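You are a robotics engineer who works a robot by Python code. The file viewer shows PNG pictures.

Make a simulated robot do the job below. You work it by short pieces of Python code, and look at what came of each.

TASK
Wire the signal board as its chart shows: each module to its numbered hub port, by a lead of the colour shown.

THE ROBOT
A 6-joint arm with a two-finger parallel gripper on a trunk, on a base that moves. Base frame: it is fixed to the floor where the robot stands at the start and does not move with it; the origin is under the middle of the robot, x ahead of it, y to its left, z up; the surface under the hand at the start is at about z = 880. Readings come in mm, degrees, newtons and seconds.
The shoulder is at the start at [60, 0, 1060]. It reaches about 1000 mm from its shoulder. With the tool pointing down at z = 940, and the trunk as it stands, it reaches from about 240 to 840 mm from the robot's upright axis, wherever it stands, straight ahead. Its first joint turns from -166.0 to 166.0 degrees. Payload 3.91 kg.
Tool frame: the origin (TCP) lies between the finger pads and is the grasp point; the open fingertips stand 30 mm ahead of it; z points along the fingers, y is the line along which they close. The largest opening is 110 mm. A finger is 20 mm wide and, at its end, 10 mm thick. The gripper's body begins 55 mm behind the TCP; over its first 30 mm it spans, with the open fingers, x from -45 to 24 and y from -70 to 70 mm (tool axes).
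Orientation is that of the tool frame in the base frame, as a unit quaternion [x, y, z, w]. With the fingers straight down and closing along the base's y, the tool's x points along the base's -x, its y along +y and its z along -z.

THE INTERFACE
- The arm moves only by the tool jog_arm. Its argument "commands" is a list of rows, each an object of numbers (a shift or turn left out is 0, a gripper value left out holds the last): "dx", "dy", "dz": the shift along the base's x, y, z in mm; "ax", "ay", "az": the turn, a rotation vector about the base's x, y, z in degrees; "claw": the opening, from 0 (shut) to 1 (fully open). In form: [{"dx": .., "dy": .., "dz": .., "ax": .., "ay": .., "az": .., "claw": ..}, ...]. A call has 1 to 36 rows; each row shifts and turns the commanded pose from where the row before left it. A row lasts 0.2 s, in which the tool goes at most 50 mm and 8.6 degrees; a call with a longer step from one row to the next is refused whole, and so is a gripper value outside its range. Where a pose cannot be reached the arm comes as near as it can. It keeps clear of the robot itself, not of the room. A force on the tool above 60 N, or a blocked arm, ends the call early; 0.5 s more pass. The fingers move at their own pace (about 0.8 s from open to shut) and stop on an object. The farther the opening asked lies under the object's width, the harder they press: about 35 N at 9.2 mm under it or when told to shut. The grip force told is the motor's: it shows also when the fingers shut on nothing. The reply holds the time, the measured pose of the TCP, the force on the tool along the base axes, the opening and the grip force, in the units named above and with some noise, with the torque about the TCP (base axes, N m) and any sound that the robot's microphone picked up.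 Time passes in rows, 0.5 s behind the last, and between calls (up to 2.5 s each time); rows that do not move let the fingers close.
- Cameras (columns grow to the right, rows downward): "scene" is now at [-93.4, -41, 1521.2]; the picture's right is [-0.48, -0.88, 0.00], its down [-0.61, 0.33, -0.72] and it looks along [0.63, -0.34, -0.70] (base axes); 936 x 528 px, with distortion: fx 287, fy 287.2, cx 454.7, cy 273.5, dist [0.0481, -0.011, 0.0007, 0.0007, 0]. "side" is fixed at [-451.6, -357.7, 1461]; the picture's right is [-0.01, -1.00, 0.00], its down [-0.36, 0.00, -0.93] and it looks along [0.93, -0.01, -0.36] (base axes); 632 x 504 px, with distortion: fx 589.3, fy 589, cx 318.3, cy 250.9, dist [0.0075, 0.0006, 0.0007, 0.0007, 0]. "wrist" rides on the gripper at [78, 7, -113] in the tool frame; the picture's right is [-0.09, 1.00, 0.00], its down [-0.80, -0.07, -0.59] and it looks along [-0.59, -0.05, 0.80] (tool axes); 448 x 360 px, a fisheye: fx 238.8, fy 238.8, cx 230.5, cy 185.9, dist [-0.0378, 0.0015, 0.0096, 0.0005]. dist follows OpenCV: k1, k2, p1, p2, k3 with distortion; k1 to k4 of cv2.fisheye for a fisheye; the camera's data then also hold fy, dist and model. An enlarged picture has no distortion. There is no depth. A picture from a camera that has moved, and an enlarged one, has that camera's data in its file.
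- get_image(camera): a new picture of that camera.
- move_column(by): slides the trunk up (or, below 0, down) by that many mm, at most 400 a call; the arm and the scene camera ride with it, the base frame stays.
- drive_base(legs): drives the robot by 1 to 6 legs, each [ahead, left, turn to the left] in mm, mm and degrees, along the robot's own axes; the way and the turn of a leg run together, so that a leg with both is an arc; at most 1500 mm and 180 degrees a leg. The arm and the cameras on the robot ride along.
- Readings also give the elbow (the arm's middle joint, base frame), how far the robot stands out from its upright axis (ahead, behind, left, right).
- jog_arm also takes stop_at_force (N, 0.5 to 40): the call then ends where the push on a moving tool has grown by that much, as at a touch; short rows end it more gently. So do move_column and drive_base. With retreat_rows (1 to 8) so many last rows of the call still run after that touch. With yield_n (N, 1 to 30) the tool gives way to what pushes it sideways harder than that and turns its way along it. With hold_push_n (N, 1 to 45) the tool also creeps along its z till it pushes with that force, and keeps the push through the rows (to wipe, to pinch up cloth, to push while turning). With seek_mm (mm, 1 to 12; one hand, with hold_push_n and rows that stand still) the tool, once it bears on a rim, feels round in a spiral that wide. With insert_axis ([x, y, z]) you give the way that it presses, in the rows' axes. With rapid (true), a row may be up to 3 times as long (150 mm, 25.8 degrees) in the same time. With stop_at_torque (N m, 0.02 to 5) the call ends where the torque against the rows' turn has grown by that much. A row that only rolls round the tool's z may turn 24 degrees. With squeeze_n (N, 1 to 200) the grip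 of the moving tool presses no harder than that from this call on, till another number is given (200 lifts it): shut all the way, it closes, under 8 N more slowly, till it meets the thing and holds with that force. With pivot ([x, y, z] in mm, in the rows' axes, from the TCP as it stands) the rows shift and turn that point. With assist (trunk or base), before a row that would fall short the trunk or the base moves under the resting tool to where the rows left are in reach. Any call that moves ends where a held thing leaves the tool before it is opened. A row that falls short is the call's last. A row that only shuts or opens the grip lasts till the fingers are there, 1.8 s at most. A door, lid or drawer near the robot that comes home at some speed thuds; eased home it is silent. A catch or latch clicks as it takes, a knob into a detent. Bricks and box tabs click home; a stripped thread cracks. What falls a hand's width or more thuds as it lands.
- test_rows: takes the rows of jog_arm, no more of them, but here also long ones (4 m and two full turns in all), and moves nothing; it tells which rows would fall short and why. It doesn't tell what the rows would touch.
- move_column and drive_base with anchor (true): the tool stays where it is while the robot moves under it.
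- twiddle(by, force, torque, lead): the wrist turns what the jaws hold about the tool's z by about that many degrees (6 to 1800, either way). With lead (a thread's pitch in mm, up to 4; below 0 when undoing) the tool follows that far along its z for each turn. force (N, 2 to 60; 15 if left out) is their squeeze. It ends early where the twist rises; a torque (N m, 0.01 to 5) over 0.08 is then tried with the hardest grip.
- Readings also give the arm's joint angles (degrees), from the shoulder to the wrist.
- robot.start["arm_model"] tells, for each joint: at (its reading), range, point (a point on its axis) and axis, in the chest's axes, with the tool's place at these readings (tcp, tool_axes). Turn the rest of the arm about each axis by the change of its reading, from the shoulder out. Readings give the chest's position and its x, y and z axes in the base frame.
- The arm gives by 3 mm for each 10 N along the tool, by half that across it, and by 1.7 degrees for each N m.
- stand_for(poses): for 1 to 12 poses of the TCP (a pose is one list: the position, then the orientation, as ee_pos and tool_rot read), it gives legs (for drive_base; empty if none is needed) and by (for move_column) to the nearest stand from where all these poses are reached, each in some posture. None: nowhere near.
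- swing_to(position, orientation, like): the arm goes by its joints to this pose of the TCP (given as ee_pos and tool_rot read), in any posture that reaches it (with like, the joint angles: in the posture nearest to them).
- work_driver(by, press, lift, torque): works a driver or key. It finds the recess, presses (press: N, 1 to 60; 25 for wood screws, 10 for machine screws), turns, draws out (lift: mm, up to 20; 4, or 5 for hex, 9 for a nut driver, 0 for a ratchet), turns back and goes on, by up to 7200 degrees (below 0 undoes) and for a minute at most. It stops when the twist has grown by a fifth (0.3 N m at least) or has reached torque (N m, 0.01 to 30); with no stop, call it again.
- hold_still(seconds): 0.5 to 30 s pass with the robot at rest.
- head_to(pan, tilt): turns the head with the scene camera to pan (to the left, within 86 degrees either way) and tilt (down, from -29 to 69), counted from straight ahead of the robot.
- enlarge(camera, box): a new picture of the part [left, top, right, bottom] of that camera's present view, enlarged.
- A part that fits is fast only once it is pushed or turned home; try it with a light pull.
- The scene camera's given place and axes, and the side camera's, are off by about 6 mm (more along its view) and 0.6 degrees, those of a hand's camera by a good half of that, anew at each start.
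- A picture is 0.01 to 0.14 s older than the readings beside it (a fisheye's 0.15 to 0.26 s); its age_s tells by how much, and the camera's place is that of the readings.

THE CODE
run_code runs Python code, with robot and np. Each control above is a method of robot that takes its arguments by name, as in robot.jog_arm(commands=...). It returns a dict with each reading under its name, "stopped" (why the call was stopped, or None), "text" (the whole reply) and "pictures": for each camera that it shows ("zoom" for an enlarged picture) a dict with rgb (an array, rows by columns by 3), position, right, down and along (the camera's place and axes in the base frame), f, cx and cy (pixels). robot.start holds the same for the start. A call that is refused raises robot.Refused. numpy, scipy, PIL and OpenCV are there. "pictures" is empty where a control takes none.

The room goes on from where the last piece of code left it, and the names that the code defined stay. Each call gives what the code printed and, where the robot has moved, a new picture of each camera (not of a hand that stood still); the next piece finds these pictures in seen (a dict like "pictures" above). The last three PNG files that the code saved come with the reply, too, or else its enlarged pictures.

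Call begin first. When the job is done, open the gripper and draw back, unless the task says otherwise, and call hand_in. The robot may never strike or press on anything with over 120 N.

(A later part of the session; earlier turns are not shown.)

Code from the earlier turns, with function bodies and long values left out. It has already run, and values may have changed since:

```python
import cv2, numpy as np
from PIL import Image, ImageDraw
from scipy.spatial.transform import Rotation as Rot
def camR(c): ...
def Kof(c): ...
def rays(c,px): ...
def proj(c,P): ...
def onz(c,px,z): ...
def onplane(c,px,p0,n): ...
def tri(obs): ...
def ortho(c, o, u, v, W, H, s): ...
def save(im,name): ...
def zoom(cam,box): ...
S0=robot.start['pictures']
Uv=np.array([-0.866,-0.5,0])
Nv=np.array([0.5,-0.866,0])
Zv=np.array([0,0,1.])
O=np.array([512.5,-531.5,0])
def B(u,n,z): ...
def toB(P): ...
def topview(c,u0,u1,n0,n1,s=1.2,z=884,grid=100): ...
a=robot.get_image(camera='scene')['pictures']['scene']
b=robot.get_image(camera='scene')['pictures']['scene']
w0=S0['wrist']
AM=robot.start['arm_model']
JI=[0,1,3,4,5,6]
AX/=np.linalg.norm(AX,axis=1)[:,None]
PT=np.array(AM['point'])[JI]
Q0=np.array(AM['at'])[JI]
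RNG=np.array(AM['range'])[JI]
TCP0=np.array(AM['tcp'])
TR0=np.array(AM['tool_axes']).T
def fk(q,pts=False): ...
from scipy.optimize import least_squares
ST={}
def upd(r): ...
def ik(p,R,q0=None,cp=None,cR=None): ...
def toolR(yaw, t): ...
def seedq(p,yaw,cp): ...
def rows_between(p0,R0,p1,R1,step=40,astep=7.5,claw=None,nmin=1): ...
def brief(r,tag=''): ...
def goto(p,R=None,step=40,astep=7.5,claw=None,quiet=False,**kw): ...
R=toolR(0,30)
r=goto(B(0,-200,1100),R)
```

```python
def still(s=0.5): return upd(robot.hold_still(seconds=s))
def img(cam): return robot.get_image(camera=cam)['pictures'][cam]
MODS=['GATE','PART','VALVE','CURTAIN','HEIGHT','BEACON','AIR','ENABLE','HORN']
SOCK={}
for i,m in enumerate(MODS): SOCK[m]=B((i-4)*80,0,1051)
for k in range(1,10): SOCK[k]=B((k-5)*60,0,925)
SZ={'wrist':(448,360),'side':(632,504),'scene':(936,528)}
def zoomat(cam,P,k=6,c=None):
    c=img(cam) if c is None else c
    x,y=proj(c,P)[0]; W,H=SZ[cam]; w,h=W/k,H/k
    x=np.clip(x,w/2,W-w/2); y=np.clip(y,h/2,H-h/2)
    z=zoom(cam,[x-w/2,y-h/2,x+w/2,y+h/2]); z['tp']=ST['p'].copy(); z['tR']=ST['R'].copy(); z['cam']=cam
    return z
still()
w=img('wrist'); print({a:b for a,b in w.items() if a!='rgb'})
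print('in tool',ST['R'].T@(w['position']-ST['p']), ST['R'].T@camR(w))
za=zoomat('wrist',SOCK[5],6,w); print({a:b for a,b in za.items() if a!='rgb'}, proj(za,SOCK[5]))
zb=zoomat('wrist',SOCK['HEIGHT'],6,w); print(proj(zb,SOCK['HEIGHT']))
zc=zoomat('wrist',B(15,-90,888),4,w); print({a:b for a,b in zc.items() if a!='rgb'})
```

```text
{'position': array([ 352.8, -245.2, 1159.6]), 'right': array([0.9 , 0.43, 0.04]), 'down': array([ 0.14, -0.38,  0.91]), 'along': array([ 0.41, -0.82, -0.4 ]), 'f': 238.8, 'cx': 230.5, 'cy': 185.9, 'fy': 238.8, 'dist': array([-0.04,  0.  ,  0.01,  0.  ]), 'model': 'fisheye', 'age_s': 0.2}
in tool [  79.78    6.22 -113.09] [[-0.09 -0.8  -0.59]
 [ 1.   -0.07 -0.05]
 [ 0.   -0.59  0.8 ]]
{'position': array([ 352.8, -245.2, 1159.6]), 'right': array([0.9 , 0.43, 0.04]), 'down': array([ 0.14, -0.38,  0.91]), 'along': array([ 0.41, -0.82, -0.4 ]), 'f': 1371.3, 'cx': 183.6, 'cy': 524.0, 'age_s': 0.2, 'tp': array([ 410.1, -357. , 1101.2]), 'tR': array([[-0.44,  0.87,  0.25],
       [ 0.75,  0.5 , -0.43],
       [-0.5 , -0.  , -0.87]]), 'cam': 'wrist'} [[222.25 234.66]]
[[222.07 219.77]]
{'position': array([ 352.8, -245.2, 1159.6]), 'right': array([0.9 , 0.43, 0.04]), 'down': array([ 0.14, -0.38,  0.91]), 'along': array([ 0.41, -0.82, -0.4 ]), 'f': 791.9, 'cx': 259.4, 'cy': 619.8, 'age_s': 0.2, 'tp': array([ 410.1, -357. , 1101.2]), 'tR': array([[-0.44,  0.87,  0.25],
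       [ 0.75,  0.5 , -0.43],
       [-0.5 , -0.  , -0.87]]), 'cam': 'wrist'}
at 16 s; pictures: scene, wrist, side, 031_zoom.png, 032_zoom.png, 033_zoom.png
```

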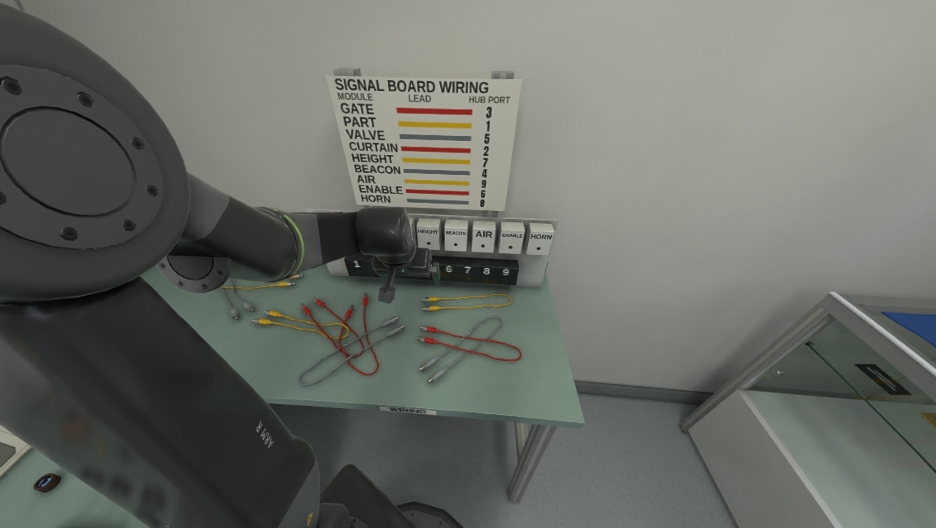

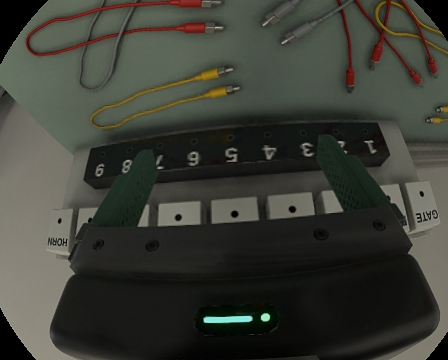

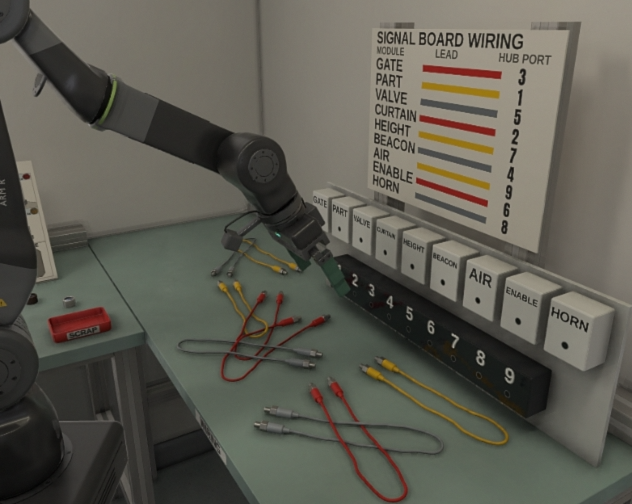

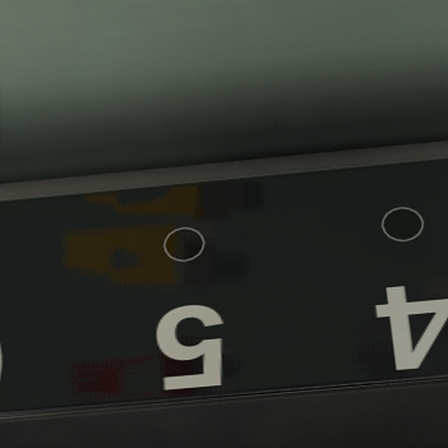

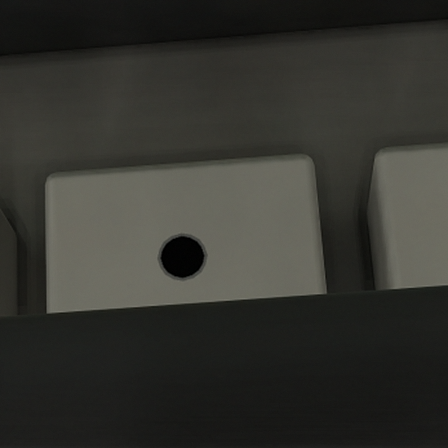

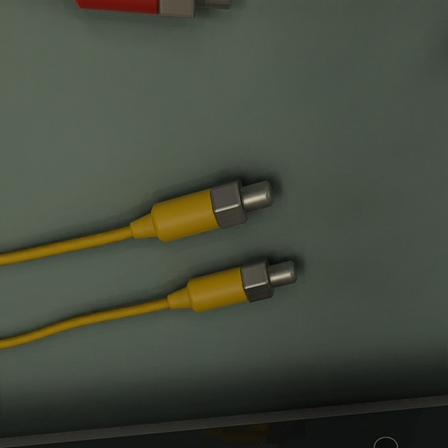

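```python
from scipy.ndimage import map_coordinates, gaussian_filter
def findsock(z,key,rng=16,P0=None,dbg=False):
    P0=SOCK[key] if P0 is None else P0
    s=6; h=int((rng+10)*s)
    im=ortho(z,P0-Uv*h/s+Zv*h/s,Uv,-Zv,2*h+1,2*h+1,s).astype(np.float32)
    g=im[...,2]*0.5+im[...,1]*0.5 if isinstance(key,str) else im[...,2]
    k=int(8.5*s); yy,xx=np.mgrid[-k:k+1,-k:k+1]; rr=np.hypot(xx,yy)/s
    best=None
    for r0 in (5.2,5.5,5.8,6.1):
        T=(1/(1+np.exp(-(rr-r0)/0.3))) if isinstance(key,str) else np.exp(-(rr-r0)**2/(2*0.35**2))
        m=cv2.matchTemplate(g,T.astype(np.float32),cv2.TM_CCOEFF_NORMED)
        j,i=np.unravel_index(np.argmax(m),m.shape)
        if best is None or m[j,i]>best[0]: best=(m[j,i],i+k,j+k,r0)
    sc,ci,cj,r0=best
    gs=gaussian_filter(g,1.0); th=np.linspace(0,2*np.pi,72,endpoint=False); rs=np.arange(r0-1.6,r0+1.6,0.05)
    pr=map_coordinates(gs,[cj+s*rs[None]*np.sin(th)[:,None],ci+s*rs[None]*np.cos(th)[:,None]],order=1)
    if isinstance(key,str):
        f=(pr-pr[:,:4].mean(1,keepdims=True))/np.maximum(1,(pr[:,-4:].mean(1,keepdims=True)-pr[:,:4].mean(1,keepdims=True)))
        re=rs[-1]-f.sum(1)*0.05
    else: re=rs[np.argmax(pr,1)]
    A=np.c_[np.ones(72),np.cos(th),np.sin(th),np.cos(2*th),np.sin(2*th)]
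    sol=least_squares(lambda x:A@x-re,[r0,0,0,0,0],loss='cauchy',f_scale=0.12); x=sol.x
    P=P0+Uv*((ci-h)/s+x[1])-Zv*((cj-h)/s+x[2])
    out=dict(key=key,P=P,px=proj(z,P)[0],score=float(sc),r=x[0],res=float(np.median(np.abs(sol.fun))),cam={a:b for a,b in z.items() if a!='rgb'})
    if dbg: out['im']=im.astype(np.uint8)
    return out
for z,k in((za,5),(za,4),(zb,'HEIGHT')):
    o=findsock(z,k); print(k,toB(o['P']),o['px'],o['score'],o['r'],o['res'])
OBS=[]
def visible_w(w,P):
    x,y=proj(w,P)[0]
    if not(25<x<423 and 15<y<218): return False
    if np.hypot(x-230,y-186)>215: return False
    if y>135 and (60<x<172 or 303<x<420): return False
    return True
def collect(tag):
    still(1.0); w=img('wrist'); n=0
    for k,P in SOCK.items():
        if not visible_w(w,P): continue
        v=P-w['position']; 
        if np.linalg.norm(v)>430 or v@Nv/np.linalg.norm(v)<0.45: continue
        z=zoomat('wrist',P,6,w); o=findsock(z,k); o['tag']=tag; o['q']=ST['q'].copy()
        if o['score']>0.55 and o['res']<0.15: OBS.append(o); n+=1
        print('  ',k,toB(o['P'])-toB(P),round(o['score'],2),round(o['r'],2),round(o['res'],2))
    print(tag,'cam in tool',ST['R'].T@(w['position']-ST['p']),Rot.from_matrix(ST['R'].T@camR(w)).as_rotvec(degrees=True))
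collect(0)
goto(B(0,-110,1090),toolR(0,30),quiet=True); collect(1)
goto(B(0,-110,990),toolR(0,30),quiet=True); collect(2)
save(img('wrist')['rgb'],'a.png')
```

```text
5 [ 11.21  -0.   927.1 ] [183.69 243.81] 0.8806023001670837 5.571104763901666 0.032176218241899424
4 [-51.36   0.   926.15] [402.18 223.72] 0.9059106707572937 5.589372469521779 0.03675955768566874
HEIGHT [  10.39    0.   1059.78] [181.95 256.43] 0.9922066926956177 5.425284167138777 0.02795852156987877
   CURTAIN [ 6.26 -0.    7.91] 0.99 5.46 0.04
   HEIGHT [10.37  0.    8.86] 0.99 5.43 0.03
   BEACON [13.95  0.    9.57] 0.99 5.42 0.03
   3 [5.71 0.   0.1 ] 0.89 5.61 0.03
   4 [ 8.58 -0.    1.3 ] 0.9 5.59 0.03
   5 [11.2  -0.    2.17] 0.89 5.56 0.03
   6 [13.44 -0.    3.2 ] 0.92 5.54 0.03
0 cam in tool [  79.73    6.22 -113.18] [-27.51 -30.22  91.58]
   HEIGHT [ 9.61 -0.    6.95] 0.99 5.56 0.03
   HORN [ -0.59  -0.   -17.65] 0.37 5.27 0.35
   1 [-10.38  -0.    -9.11] 0.9 5.89 0.03
   2 [-4.2   0.   -7.48] 0.91 5.84 0.03
   3 [ 1.25 -0.   -5.94] 0.91 5.79 0.03
   4 [ 6.21 -0.   -4.62] 0.92 5.74 0.03
   5 [10.4  -0.   -3.12] 0.85 5.72 0.03
   6 [14.06 -0.   -1.65] 0.88 5.67 0.04
   7 [17.19  0.   -0.3 ] 0.87 5.64 0.03
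   8 [10.55 -0.    6.47] 0.18 4.46 0.39
   9 [-10.56   0.     9.93] 0.19 5.79 0.46
1 cam in tool [  78.3     7.17 -111.76] [-27.59 -30.13  91.46]
   4 [6.74 0.   7.13] 0.91 5.75 0.03
   5 [10.95 -0.    7.87] 0.88 5.7 0.03
   6 [14.61 -0.    8.65] 0.86 5.65 0.03
2 cam in tool [  79.4     5.91 -112.67] [-27.72 -30.14  91.43]
at 21 s; pictures: scene, wrist, side, a.png
```

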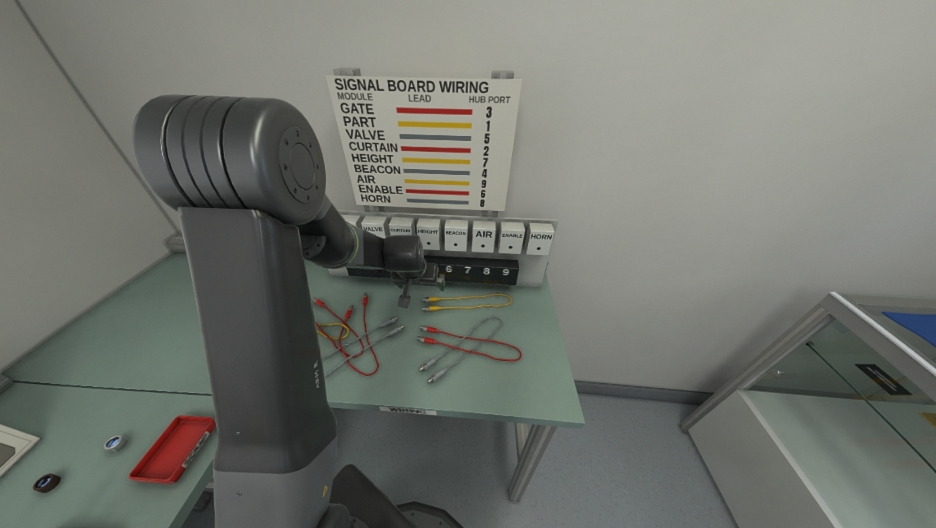

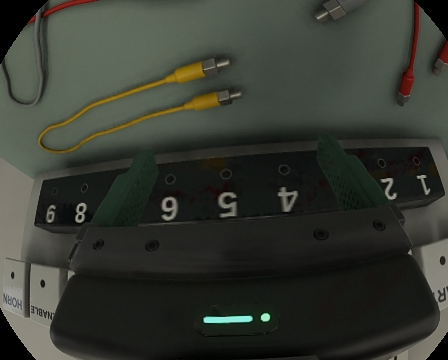

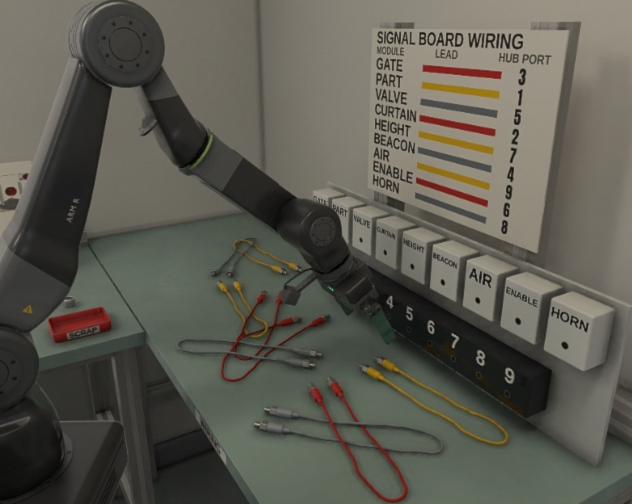

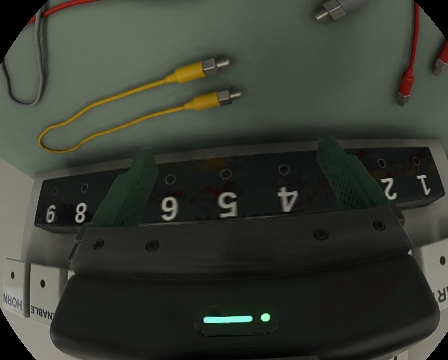

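```python
def sockmodel(x,key):
    # x: ox,oy,yaw,zhub,zmod,dn(mod), du(mod)
    a=np.radians(x[2]); N=np.array([np.cos(a),np.sin(a),0]); U=np.array([np.sin(a),-np.cos(a),0])
    o=np.array([x[0],x[1],0])
    if isinstance(key,str): return o+U*((MODS.index(key)-4)*80+x[6])+N*x[5]+Zv*x[4]
    return o+U*(key-5)*60+Zv*x[3]
def ray_res(pos,d,P):
    v=P-pos; return np.cross(d,v)
def fit0(obs):
    def f(x): return np.concatenate([ray_res(o['cam']['position'],rays(o['cam'],o['px'])[0],sockmodel(x,o['key'])) for o in obs])
    s=least_squares(f,[512,-531,-60,925,1051,0,0]); return s.x,np.sqrt(np.mean(s.fun**2)*1.5)
x,e=fit0(OBS); print(x,e)
def setboard(x):
    global Uv,Nv,O
    a=np.radians(x[2]); Nv=np.array([np.cos(a),np.sin(a),0]); Uv=np.array([np.sin(a),-np.cos(a),0]); O=np.array([x[0],x[1],0])
    for k in SOCK: SOCK[k]=sockmodel(x,k)
setboard(x)
print(toB(ST['p']))
goto(B(0,-130,1100),toolR(0,30),quiet=True)
poses=[(200,-110,1100,0,30),(200,-130,1010,-25,25),(250,-160,1120,30,40),(0,-150,1130,35,30),(0,-150,1130,-35,30),(-200,-110,1100,0,30),(-230,-150,1120,-30,40),(-200,-130,1010,25,25),(-100,-200,1060,0,55)]
for i,(u,n,z,yaw,t) in enumerate(poses):
    goto(B(u,n,z),toolR(yaw,t),quiet=True); collect(3+i)
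```

```text
[ 496.2  -523.6   -58.57  937.86 1064.37   -0.47   -0.72] 0.9316422617213842
[-12.8  -92.85 990.7 ]
   AIR [-6.69  0.   -1.82] 0.99 5.25 0.03
   ENABLE [-5.39 -0.   -1.6 ] 0.99 5.31 0.03
   4 [-8.75 -0.   -4.06] 0.87 5.37 0.04
   5 [-8.98 -0.   -4.22] 0.87 5.36 0.03
   6 [-8.83  0.   -4.08] 0.85 5.38 0.04
   7 [-8.6   0.   -4.02] 0.86 5.4 0.03
   8 [-8.04 -0.   -4.14] 0.88 5.4 0.03
   9 [-7.41 -0.   -4.15] 0.89 5.41 0.03
3 cam in tool [  79.65    6.38 -112.79] [-27.7  -30.01  91.39]
   8 [-8.03  0.    1.88] 0.85 5.36 0.04
   9 [-7.72 -0.    1.72] 0.86 5.37 0.04
4 cam in tool [  78.87    6.81 -113.3 ] [-27.78 -30.12  91.59]
   BEACON [-8.9  -0.   -2.33] 0.99 5.25 0.03
   AIR [-8.05  0.   -1.98] 0.99 5.27 0.03
   ENABLE [-6.9  -0.   -1.62] 0.99 5.26 0.03
   7 [-9.53 -0.   -3.94] 0.88 5.37 0.04
   8 [-9.29  0.   -3.9 ] 0.84 5.38 0.04
   9 [-8.76 -0.   -3.93] 0.87 5.39 0.03
5 cam in tool [  79.47    6.79 -114.16] [-27.58 -30.23  91.39]
   VALVE [ 1.65 -0.   -1.64] 0.99 5.18 0.03
   CURTAIN [ 1.17 -0.   -1.32] 0.99 5.21 0.03
   AIR [ 1.95  0.   -0.57] 0.99 5.25 0.03
   3 [ 2.28 -0.   -1.35] 0.91 5.29 0.03
   4 [ 1.54  0.   -1.33] 0.89 5.3 0.04
   5 [ 1.1   0.   -1.53] 0.85 5.31 0.03
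   6 [ 0.89 -0.   -1.5 ] 0.86 5.32 0.04
   7 [ 0.8  -0.   -1.57] 0.82 5.34 0.03
   8 [ 0.95 -0.   -1.5 ] 0.85 5.36 0.03
6 cam in tool [  77.98    7.52 -112.44] [-27.44 -30.09  91.35]
   BEACON [-1.22 -0.   -0.18] 0.99 5.17 0.03
   AIR [-1.28 -0.   -0.24] 0.99 5.2 0.03
   ENABLE [-0.77  0.   -0.37] 0.99 5.23 0.03
   3 [1.39 0.   1.3 ] 0.9 5.25 0.03
   4 [0.21 0.   1.02] 0.89 5.26 0.03
   5 [-0.65 -0.    0.45] 0.84 5.28 0.03
   6 [-1.41 -0.    0.48] 0.86 5.31 0.04
   7 [-1.66 -0.   -0.15] 0.89 5.32 0.03
7 cam in tool [  78.01    5.89 -111.5 ] [-27.58 -30.28  91.52]
   PART [3.59 0.   0.99] 0.99 5.13 0.03
   VALVE [2.91 0.   1.11] 0.99 5.13 0.02
   BEACON [3.41 0.   1.55] 0.99 5.24 0.04
   1 [5.45 0.   2.08] 0.88 5.27 0.03
   2 [ 4.62 -0.    1.8 ] 0.89 5.27 0.03
   3 [3.87 0.   1.87] 0.88 5.3 0.03
   4 [3.52 0.   1.62] 0.85 5.3 0.03
   5 [ 3.46 -0.    1.36] 0.86 5.32 0.03
   6 [3.39 0.   1.36] 0.81 5.35 0.03
8 cam in tool [  80.18    8.1  -112.89] [-27.59 -30.07  91.55]
   VALVE [1.24 0.   1.77] 0.99 5.1 0.03
   CURTAIN [ 0.01 -0.    1.78] 0.99 5.1 0.03
   1 [5.   0.   4.32] 0.9 5.2 0.03
   2 [ 3.4  -0.    4.25] 0.9 5.22 0.03
   3 [2.03 0.   4.12] 0.91 5.23 0.03
   4 [1.05 0.   3.78] 0.88 5.25 0.03
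9 cam in tool [  78.35    7.38 -112.72] [-27.41 -30.25  91.53]
   1 [8.06 0.   4.2 ] 0.89 5.24 0.03
   2 [6.95 0.   4.35] 0.87 5.26 0.03
   5 [ 4.96 -0.    4.42] 0.85 5.3 0.03
10 cam in tool [  79.09    6.57 -111.9 ] [-27.77 -30.25  91.41]
   1 [6.8  0.   2.13] 0.9 5.24 0.03
   2 [5.63 0.   2.33] 0.9 5.24 0.03
   3 [ 4.59 -0.    2.6 ] 0.87 5.27 0.02
   7 [ 2.96 -0.    3.32] 0.85 5.33 0.04
11 cam in tool [  78.32    8.15 -112.26] [-27.47 -30.12  91.49]
at 48 s; pictures: scene, wrist, side, 146_zoom.png, 147_zoom.png, 148_zoom.png
```

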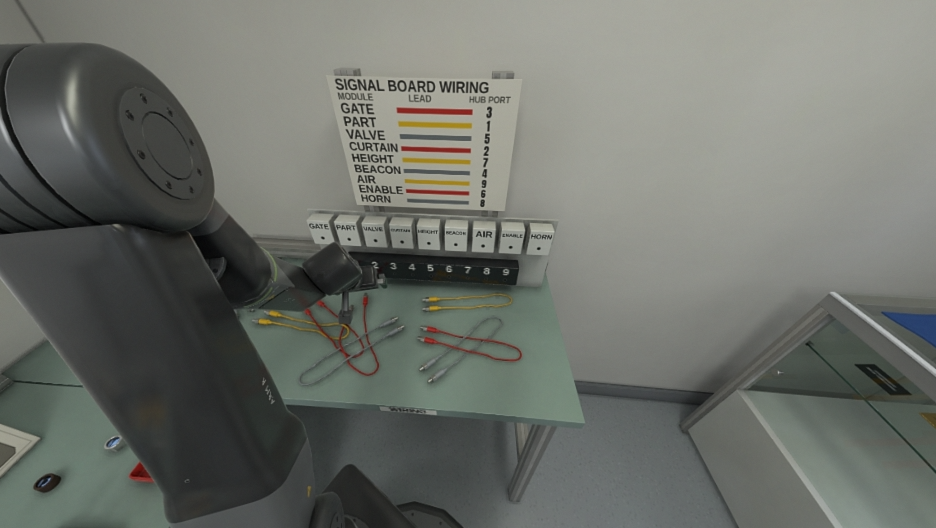

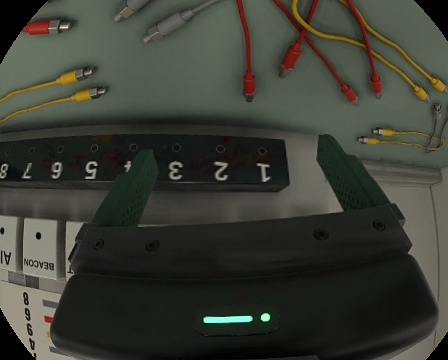

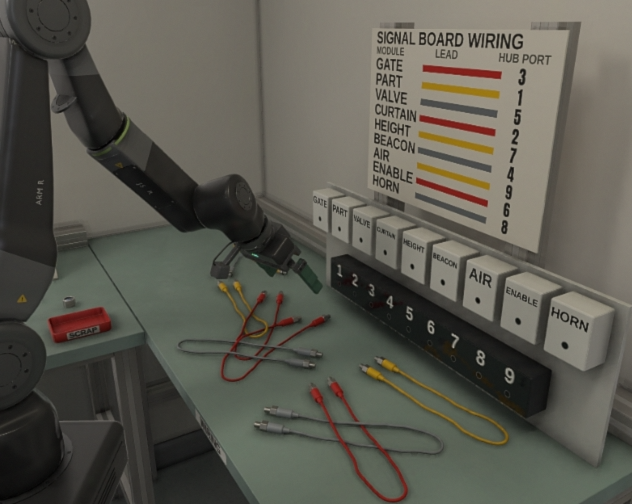

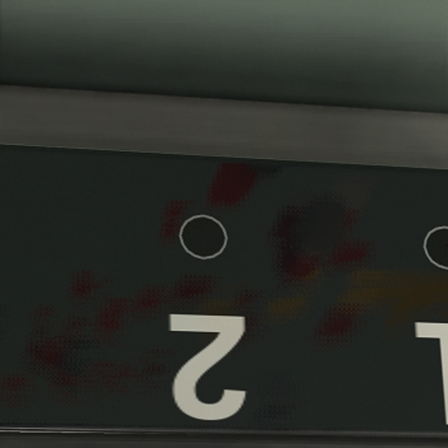

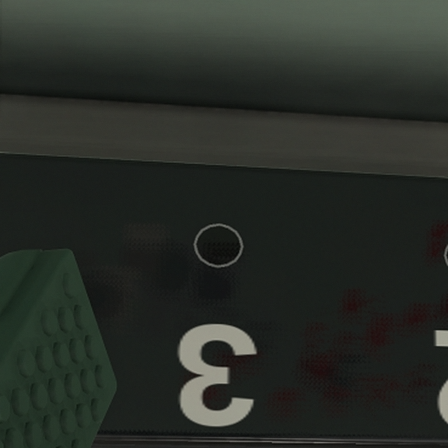

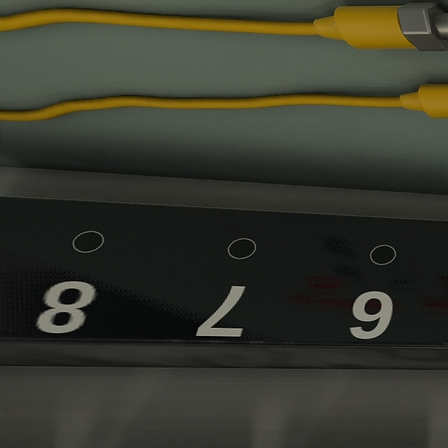

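```python
RC0=Rot.from_rotvec([-27.6,-30.15,91.47],degrees=True).as_matrix(); PC0=np.array([78.9,6.9,-112.6])
def dcam(o):
    c=o['cam']; v=np.array([(o['px'][0]-c['cx'])/c['f'],(o['px'][1]-c['cy'])/c['f'],1.]); return v
def fit1(obs,mode,extra=False):
    def pose(o,y):
        c=o['cam']; dR=Rot.from_rotvec(y[3:6],degrees=True).as_matrix()
        if mode=='pic':
            Rc=camR(c); return c['position']+Rc@RC0.T@y[:3], Rc@dR
        return c['tp']+c['tR']@(PC0+y[:3]), c['tR']@RC0@dR
    def f(x):
        out=[]
        for o in obs:
            p,Rc=pose(o,x[7:13]); v=dcam(o).copy()
            if extra: v[:2]*=1+x[13]/100
            d=Rc@v; d/=np.linalg.norm(d)
            out.append(ray_res(p,d,sockmodel(x,o['key'])))
        return np.concatenate(out)
    s=least_squares(f,[500,-525,-60,935,1061,0,0]+[0]*(7 if extra else 6)); 
    return s.x,np.sqrt(np.mean(s.fun**2)*1.5),s.fun.reshape(-1,3)
for mode in('pic','tcp'):
    for ex in (False,True):
        x,e,res=fit1(OBS,mode,ex); print(mode,ex,x,e)
        tags=np.array([o['tag'] for o in OBS])
        print('   ',[round(float(np.sqrt((res[tags==t]**2).sum(1).mean())),2) for t in np.unique(tags)])
# per-view free pose (PnP) to test the pattern itself
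def fit2(obs):
    tags=sorted(set(o['tag'] for o in obs))
    def f(x):
        out=[]
        for o in obs:
            y=x[4+6*tags.index(o['tag']):][:6]; c=o['cam']; v=dcam(o).copy(); v[:2]*=1+x[3]/100
            d=camR(c)@Rot.from_rotvec(y[3:],degrees=True).as_matrix()@v; d/=np.linalg.norm(d)
            out.append(ray_res(c['position']+y[:3],d,sockmodel([*XB[:4],XB[3]+x[0],x[1],x[2]],o['key'])))
        return np.r_[np.concatenate(out),0.003*x[4:]]
    s=least_squares(f,np.r_[126,0,0,0,np.zeros(6*len(tags))]); return s.x,np.sqrt(np.mean(s.fun[:3*len(obs)]**2)*1.5)
XB=fit1(OBS,'pic')[0]
x2,e2=fit2(OBS); print(x2[:4],e2); print(x2[4:].reshape(-1,6))
```

```text
pic False [ 492.22 -524.2   -59.6   966.4  1090.86   -0.56   -1.01  -13.42   -3.3   -20.14   -0.33   -0.23    0.47] 2.596752618214592
    [1.79, 2.2, 1.17, 5.35, 7.58, 4.54, 2.51, 1.93, 3.37, 3.38, 5.78, 4.86]
pic True [ 492.15 -524.32  -59.59  967.96 1092.23   -0.43   -0.93  -12.29   -3.38  -24.74   -0.24   -0.21    0.48   -1.42] 2.593163719017741
    [1.93, 2.2, 1.11, 5.34, 7.5, 4.56, 2.41, 1.91, 3.35, 3.41, 5.8, 4.88]
tcp False [ 492.69 -525.36  -59.77  966.48 1090.82   -0.4    -1.09  -14.61   -3.09  -19.24   -0.32   -0.35    0.55] 2.724930899805057
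    [1.53, 2.09, 1.32, 4.97, 6.62, 5.31, 2.5, 2.24, 4.6, 3.81, 5.15, 5.47]
tcp True [ 492.63 -525.46  -59.77  967.63 1091.82   -0.3    -1.03  -13.77   -3.15  -22.64   -0.25   -0.34    0.56   -1.06] 2.7230701781579167
    [1.65, 2.09, 1.26, 4.96, 6.56, 5.32, 2.43, 2.23, 4.58, 3.83, 5.16, 5.49]
[127.65  -8.94  -0.08   0.81] 0.1957049552380943
[[ -8.68   9.23  11.69  -3.09   0.03   0.67]
 [ -9.38   7.92  16.26  -3.37  -0.1    0.76]
 [ -6.96   6.38   4.84  -5.34   0.06   0.74]
 [-13.44   9.85  14.37  -3.86  -0.73   0.47]
 [ -0.16   6.71   3.96  -4.64  -2.31   2.3 ]
 [-11.71  16.76  11.46  -3.63  -1.99  -1.55]
 [ -7.32  14.12  14.69  -3.    -1.23  -1.09]
 [-13.67  13.99  15.11  -2.65   0.84   2.37]
 [ -7.99  12.16  13.83  -3.77   0.35   0.8 ]
 [-11.66  18.27  12.13  -3.18   1.02   2.68]
 [ -0.36  12.48   6.07  -4.27  -1.12  -0.96]
 [ -2.42  11.06   4.77  -4.39  -0.53  -0.31]]
at 48 s; pictures: none, as the robot has not moved
```

```python
KEYS=list(SOCK.keys())
def sockmodel(x,key):
    a=np.radians(x[2]); N=np.array([np.cos(a),np.sin(a),0]); U=np.array([np.sin(a),-np.cos(a),0])
    o=np.array([x[0],x[1],0])
    if isinstance(key,str): return o+U*((MODS.index(key)-4)*x[8]+x[6])+N*x[5]+Zv*x[4]
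    return o+U*(key-5)*x[7]+Zv*x[3]
def fit1(obs,mode,extra=False):
    def pose(o,y):
        c=o['cam']; dR=Rot.from_rotvec(y[3:6],degrees=True).as_matrix()
        if mode=='pic':
            Rc=camR(c); return c['position']+Rc@RC0.T@y[:3], Rc@dR
        return c['tp']+c['tR']@(PC0+y[:3]), c['tR']@RC0@dR
    def f(x):
        out=[]
        for o in obs:
            p,Rc=pose(o,x[9:15]); v=dcam(o).copy()
            if extra: v[:2]*=1+x[15]/100
            d=Rc@v; d/=np.linalg.norm(d)
            out.append(ray_res(p,d,sockmodel(x,o['key'])))
        return np.concatenate(out)
    s=least_squares(f,[500,-525,-60,935,1061,0,0,60,80]+[0]*(7 if extra else 6)); 
    return s.x,np.sqrt(np.mean(s.fun**2)*1.5),s.fun.reshape(-1,3)
for mode in('pic','tcp'):
    for ex in (False,True):
        x,e,res=fit1(OBS,mode,ex); print(mode,ex,x,e)
        print('   ',[round(float(np.sqrt((res[tags==t]**2).sum(1).mean())),2) for t in np.unique(tags)])
```

```text
pic False [ 492.08 -523.69  -59.54  946.68 1069.92   -0.12    0.04   58.08   78.16   -4.95   -4.01   -0.15   -0.18   -0.21    0.48] 0.5610934167239199
    [1.15, 0.98, 0.4, 0.65, 0.85, 0.33, 0.62, 0.91, 0.87, 0.6, 0.94, 0.59]
pic True [ 492.1  -523.66  -59.54  946.3  1069.59   -0.15    0.02   58.07   78.16   -5.19   -3.99    0.94   -0.2    -0.22    0.48    0.34] 0.560189637417243
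    [1.16, 0.97, 0.39, 0.65, 0.85, 0.34, 0.64, 0.9, 0.85, 0.61, 0.93, 0.57]
tcp False [ 492.53 -524.84  -59.72  945.72 1068.82   -0.02    0.02   58.     77.91   -5.87   -3.65    1.74   -0.13   -0.37    0.56] 0.5072705753984031
    [0.11, 1.02, 0.27, 1.04, 1.01, 0.66, 0.39, 0.54, 0.88, 0.38, 0.29, 0.98]
tcp True [ 492.57 -524.77  -59.72  944.94 1068.13   -0.09   -0.02   58.     77.91   -6.39   -3.62    4.03   -0.18   -0.38    0.56    0.72] 0.5027964571483253
    [0.2, 0.99, 0.29, 1.04, 0.99, 0.64, 0.45, 0.51, 0.86, 0.39, 0.31, 0.94]
at 48 s; pictures: none, as the robot has not moved
```

```python
XB=fit1(OBS,'tcp')[0]; setboard(XB)
PC=PC0+XB[9:12]; RC=RC0@Rot.from_rotvec(XB[12:15],degrees=True).as_matrix()
def fixw(c):
    c=dict(c); tp=c.get('tp',ST['p']); tR=c.get('tR',ST['R']); c['tp']=tp.copy(); c['tR']=tR.copy()
    R=tR@RC; c['position']=tp+tR@PC; c['right'],c['down'],c['along']=R.T; return c
def wimg(): return fixw(img('wrist'))
def wzoom(P,k=6,w=None):
    w=wimg() if w is None else w
    return fixw(zoomat('wrist',P,k,w))
goto(B(-100,-200,1130),toolR(0,30),quiet=True)
goto(B(100,-200,1130),toolR(0,0),quiet=True); still()
w=wimg()
zs=[]
for sy in(-1,1):
    P=ST['p']+ST['R']@np.array([0,55*sy,25]); z=wzoom(P,5,w); im=Image.fromarray(z['rgb']); d=ImageDraw.Draw(im)
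    for q in [(10,55*sy,30),(-10,55*sy,30),(10,65*sy,30),(10,55*sy,10),(-10,55*sy,10)]:
        x,y=proj(z,ST['p']+ST['R']@np.array(q))[0]; d.ellipse([x-2,y-2,x+2,y+2],outline=(255,0,0))
    zs.append(np.array(im))
save(np.hstack(zs),'a.png')
save(topview(w,-400,420,-450,50,1.3,z=900),'top.png')
```

```text
at 52 s; pictures: scene, wrist, side, a.png, top.png
```

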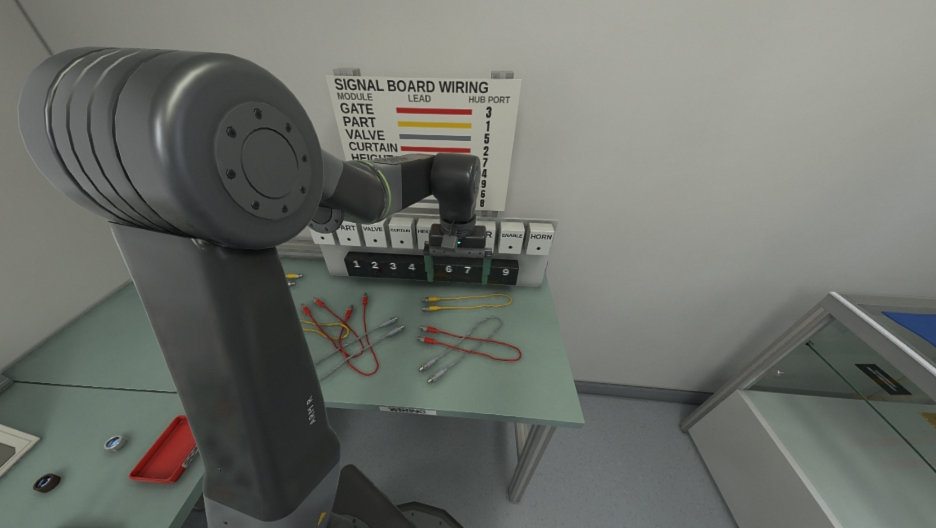

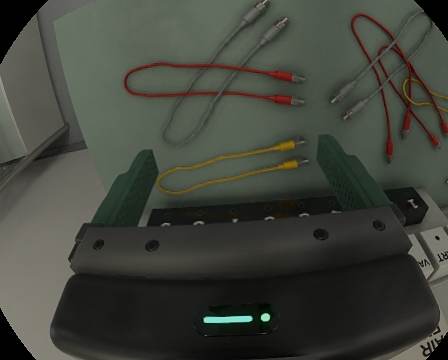

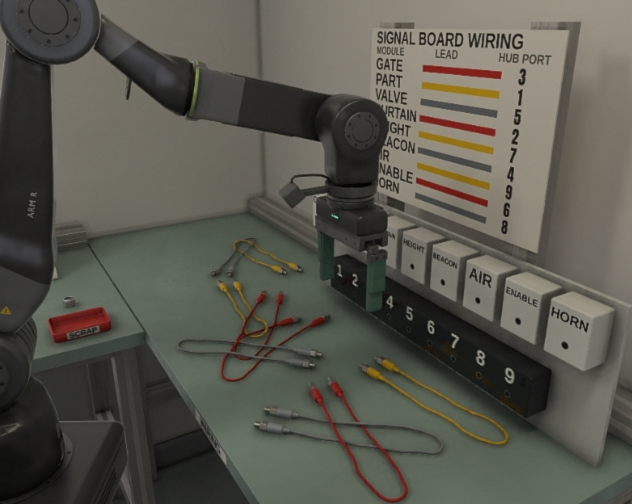

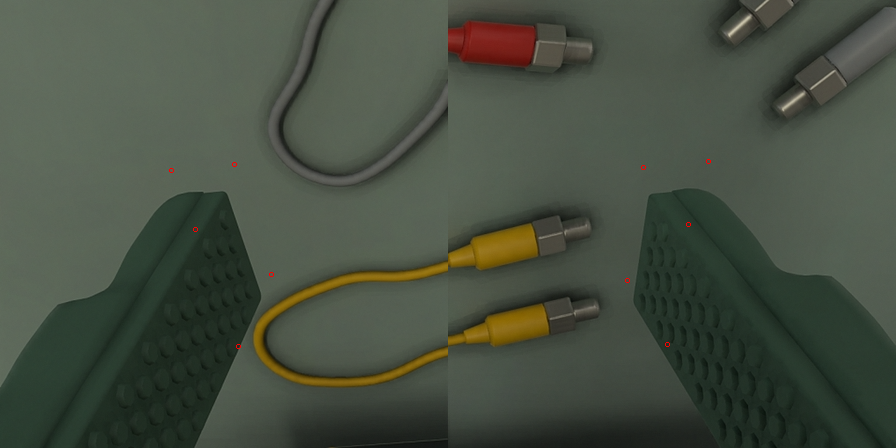

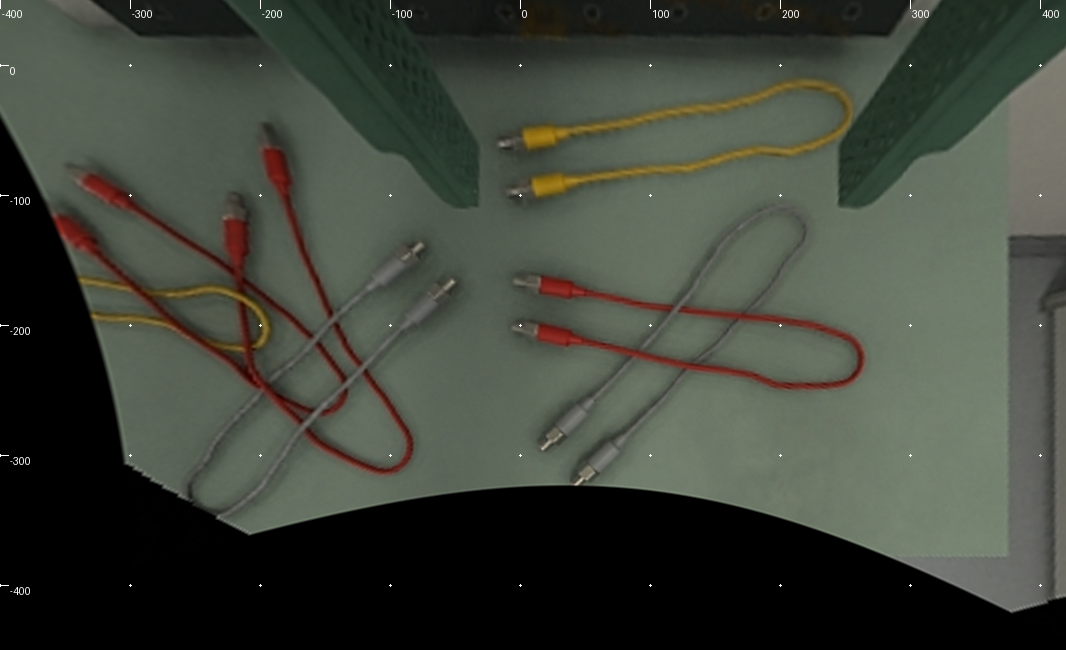

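```python
def collect(tag,maxn=6):
    still(1.0); w=wimg(); n=0; out=[]
    c=[k for k,P in SOCK.items() if visible_w(w,P) and np.linalg.norm(P-w['position'])<450 and (P-w['position'])@Nv/np.linalg.norm(P-w['position'])>0.4]
    if len(c)>maxn: c=[c[i] for i in np.round(np.linspace(0,len(c)-1,maxn)).astype(int)]
    for k in c:
        z0=zoomat('wrist',SOCK[k],6,w); z=fixw(z0); o=findsock(z,k,10); o['tag']=tag; o['q']=ST['q'].copy(); o['cam']={a:b for a,b in z0.items() if a!='rgb'}
        if o['score']>0.55 and o['res']<0.15: OBS.append(o); out.append((k,(toB(o['P'])-toB(SOCK[k]))[[0,2]].round(1).tolist()))
    print(tag,ST['q'],out)
def rollR(R,a): return R@Rot.from_rotvec([0,0,a],degrees=True).as_matrix()
poses=[(100,-130,1110,0,5,0),(50,-170,1100,0,45,50),(50,-170,1100,0,45,95),(50,-170,1100,0,45,0),(50,-170,1100,0,45,-50),(50,-170,1100,0,45,-95),(50,-170,1100,0,45,0),(50,-150,1120,60,35,0),(50,-150,1120,0,20,0),(50,-150,1120,-60,35,0),(50,-150,1120,0,30,0)]
for i,(u,n,z,yaw,t,ro) in enumerate(poses):
    goto(B(u,n,z),rollR(toolR(yaw,t),ro),quiet=True); collect(20+i)
tags=np.array([o['tag'] for o in OBS])
for mode in('pic','tcp'):
    for ex in (False,True):
        x,e,res=fit1(OBS,mode,ex); print(mode,ex,x,e)
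        print('   ',[round(float(np.sqrt((res[tags==t]**2).sum(1).mean())),2) for t in np.unique(tags)])
save(np.zeros((8,8,3),np.uint8),'none.png')
```

```text
20 [ 71.   32.9  70.6   1.   71.7 -11.4] [(6, [0.2, 3.5]), (7, [-0.5, 3.6]), (8, [-1.3, 3.5])]
21 [ 69.   17.1 102.1  21.6  17.4  22.8] [('CURTAIN', [0.5, -1.9]), ('BEACON', [1.7, -1.8]), (4, [0.8, -2.8]), (5, [1.2, -2.7]), (7, [1.9, -2.4]), (9, [2.2, -2.0])]
22 [ 69.1  17.  102.3  22.2  17.2  67.4] [('HEIGHT', [2.1, -4.5]), ('BEACON', [3.3, -4.4]), (5, [2.2, -6.4]), (7, [3.7, -5.9]), (8, [4.1, -5.7]), (9, [4.6, -5.5])]
23 [ 68.8  16.9 102.2  21.2  17.4 -26.5] [('HEIGHT', [0.0, -0.5]), (1, [-0.8, -1.4]), (3, [-0.2, -1.1]), (5, [0.2, -0.7]), (7, [0.4, -0.5]), (9, [0.2, -0.1])]
24 [ 69.2  16.9 101.9  22.6  18.1 -78. ] [('CURTAIN', [-2.5, 0.6]), ('AIR', [-1.9, 0.6]), (3, [-2.9, 0.1]), (4, [-2.6, 0.3]), (6, [-2.2, 0.4]), (8, [-2.0, 0.6])]
25 [  68.9   17.   102.8   22.5   16.4 -123.1] [('BEACON', [-3.8, -3.5]), ('AIR', [-2.9, -3.5]), (3, [-6.2, -4.9]), (5, [-5.0, -5.0]), (6, [-4.2, -4.8]), (7, [-3.6, -4.7])]
26 [ 69.   16.9 102.2  22.1  17.3 -27.7] [('HEIGHT', [0.4, 0.7]), (1, [-1.2, 0.0]), (3, [-0.3, 0.0]), (5, [0.4, 0.0]), (7, [0.9, 0.0]), (9, [1.0, 0.1])]
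27 [ 79.6  29.1  74.8  36.1  72.6 -89.2] [('VALVE', [0.7, -0.3]), ('CURTAIN', [0.8, -0.2]), (3, [0.8, 0.2]), (5, [0.6, 0.3]), (6, [0.6, 0.4]), (7, [0.5, 0.5])]
28 [66.3 22.7 85.5  2.7 51.9 -8. ] [('HEIGHT', [1.5, -1.2]), ('BEACON', [1.6, -1.2]), (2, [1.3, -1.3]), (5, [1.5, -1.6]), (6, [1.5, -1.4]), (7, [1.6, -1.5])]
29 [ 55.3  24.7  94.8 -41.5  51.8  88.2] [('HEIGHT', [0.7, 1.2]), ('ENABLE', [0.1, 1.0]), ('HORN', [-0.7, 1.1]), (6, [0.3, 1.6]), (7, [0.0, 1.7]), (9, [-0.6, 1.7])]
30 [ 67.1  19.9  91.5   5.9  38.9 -10.8] [('HEIGHT', [0.6, -0.7]), (2, [0.0, -0.8]), (4, [0.4, -0.8]), (5, [0.4, -0.8]), (7, [0.5, -0.8]), (9, [0.1, -0.7])]
pic False [ 492.56 -523.83  -59.55  942.16 1065.31    0.      0.06   58.05   78.05   -3.46   -3.24    4.08   -0.11   -0.29    0.49] 0.6078561464612975
    [1.21, 0.99, 0.28, 0.53, 0.73, 0.58, 0.35, 1.19, 1.05, 0.97, 0.53, 0.32, 0.45, 0.26, 1.27, 0.75, 0.76, 1.03, 0.77, 1.28, 0.45, 1.0, 0.7]
pic True [ 492.55 -523.82  -59.55  942.14 1065.31   -0.01    0.06   58.05   78.05   -3.7    -3.24    4.56   -0.13   -0.3     0.49    0.2 ] 0.6073369102532415
    [1.21, 0.98, 0.27, 0.53, 0.74, 0.57, 0.37, 1.19, 1.04, 0.96, 0.54, 0.32, 0.44, 0.27, 1.28, 0.75, 0.75, 1.04, 0.78, 1.28, 0.45, 0.98, 0.71]
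tcp False [ 492.88 -524.38  -59.6   941.38 1064.43    0.06    0.02   57.99   77.9    -3.43   -3.27    5.28   -0.11   -0.31    0.53] 0.642845488703093
    [0.22, 1.08, 0.34, 0.72, 0.96, 0.91, 0.59, 0.55, 0.98, 1.02, 0.5, 0.83, 0.97, 0.74, 0.39, 0.43, 1.25, 0.83, 0.78, 0.53, 2.04, 1.41, 0.78]
tcp True [ 492.87 -524.37  -59.6   941.34 1064.43    0.03    0.02   58.     77.89   -3.85   -3.27    6.1    -0.14   -0.32    0.53    0.34] 0.6413941553246545
    [0.25, 1.06, 0.35, 0.73, 0.94, 0.9, 0.58, 0.54, 0.97, 1.0, 0.46, 0.84, 0.99, 0.71, 0.39, 0.41, 1.24, 0.83, 0.78, 0.53, 2.03, 1.45, 0.8]
at 87 s; pictures: scene, wrist, side, none.png
```

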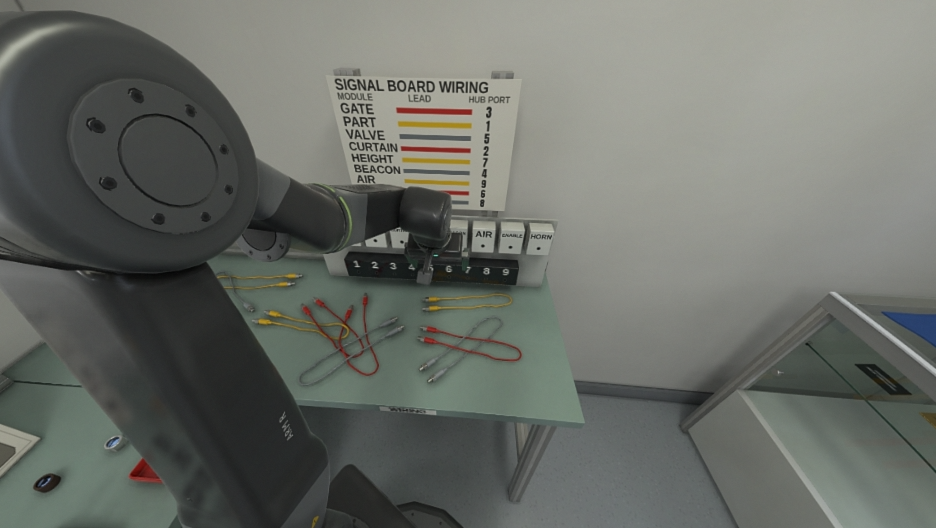

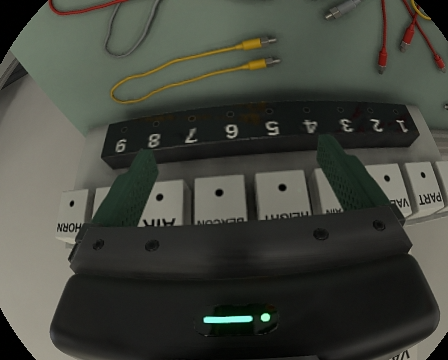

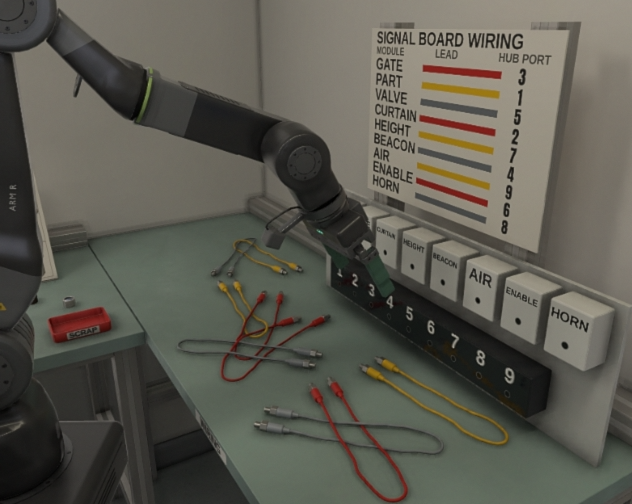

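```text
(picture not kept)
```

```python
XB=fit1(OBS,'tcp')[0]; setboard(XB)
PC=PC0+XB[9:12]; RC=RC0@Rot.from_rotvec(XB[12:15],degrees=True).as_matrix(); print(PC)
def grip(c,n=1,**kw):
    r=upd(robot.jog_arm(commands=[dict(claw=float(c))]*n,**kw)); return r
def touch(d,dist,f=3,step=1.5):
    n=int(np.ceil(dist/step)); d=np.array(d,float)*dist/n
    r=upd(robot.jog_arm(commands=[dict(dx=d[0],dy=d[1],dz=d[2])]*n,stop_at_force=f)); return r
goto(B(170,-300,1020),toolR(0,0),claw=0,quiet=True)
goto(B(170,-300,935),toolR(0,0),quiet=True)
r=touch(-Zv,40,3); brief(r); print(r['text']); brief(still())
goto(ST['p']+20*Zv,quiet=True)
goto(B(170,-310,935),toolR(0,30),quiet=True)
r=touch(-Zv,40,3); brief(r); brief(still())
goto(ST['p']+70*Zv,quiet=True)
goto(B(-100,-85,980),toolR(0,30),quiet=True)
goto(B(-100,-85,930),toolR(0,30),quiet=True)
r=touch(-Zv,35,3); brief(r); brief(still())
goto(ST['p']+15*Zv,quiet=True)
```

```text
[  75.47    3.63 -107.32]
 B [ 170.36 -301.44  910.1 ] F(u,n,z) [0.07 1.12 2.2 ] gap 0.1 grip 27.1 q [ 84.7  38.8 102.   -0.2  39.  -25. ] stop stopped in row 19: the force on the tool changed by as much as was asked; the commanded pose now lies on the row's line, as far along as the tool got
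time_s: 94.6
ee_pos: [193.4, -350.6, 910.1]
tool_rot: [0.495, 0.869, -0.001, 0.0]
ft_force: [0.5, -1.0, 2.2]
ft_torque: [0.0, -0.04, -0.02]
finger_gap: 0.1
grip_force: 27.1
joint angles: [84.7, 38.8, 0.0, 102.0, -0.2, 39.0, -25.0]
elbow: [241.9, -154.7, 1429.5]
joints allow a turn about the tool's z of: [190.0, -140.0]
trunk travel left (down, up): [-475.0, 65.0]
robot x, y, heading: [160.7, 81.5, -0.1]
stands out: [280.0, 280.0, 280.0, 475.0]
chest position: [157.7, 73.9, 1059.3]
chest axes: [[1.0, 0.0033, 0.0004], [-0.0033, 1.0, 0.0017], [-0.0004, -0.0017, 1.0]]
head pan, tilt: [-55.0, 40.1]
stopped in row 19: the force on the tool changed by as much as was asked; the commanded pose now lies on the row's line, as far along as the tool got
 B [ 170.26 -301.61  910.1 ] F(u,n,z) [0.21 1.73 1.3 ] gap 0.1 grip 27.8 q [ 84.7  38.8 102.   -0.2  38.9 -25. ] stop None
 B [ 169.79 -307.95  910.8 ] F(u,n,z) [-0.77 -1.52  2.9 ] gap 0.1 grip 27.4 q [ 97.8  35.2 108.   56.7  21.8 -88.7] stop stopped in row 20: the force on the tool changed by as much as was asked; the commanded pose now lies on the row's line, as far along as the tool got
 B [ 169.79 -307.95  910.8 ] F(u,n,z) [-0.82 -0.8   2.4 ] gap 0.1 grip 27.4 q [ 97.7  35.2 108.   56.6  21.8 -88.7] stop None
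 B [-99.14 -86.74 912.4 ] F(u,n,z) [-0.6   0.35  0.2 ] gap 0.1 grip 27.3 q [ 56.9  46.1 104.  -97.3   1.6  99.8] stop stopped in row 14: the force on the tool changed by as much as was asked; the commanded pose now lies on the row's line, as far along as the tool got
 B [-99.01 -86.7  912.4 ] F(u,n,z) [ 0.35 -0.2  -0.5 ] gap 0.1 grip 27.3 q [ 56.9  46.1 104.  -97.2   1.6  99.7] stop None
at 111 s; pictures: scene, wrist, side
```

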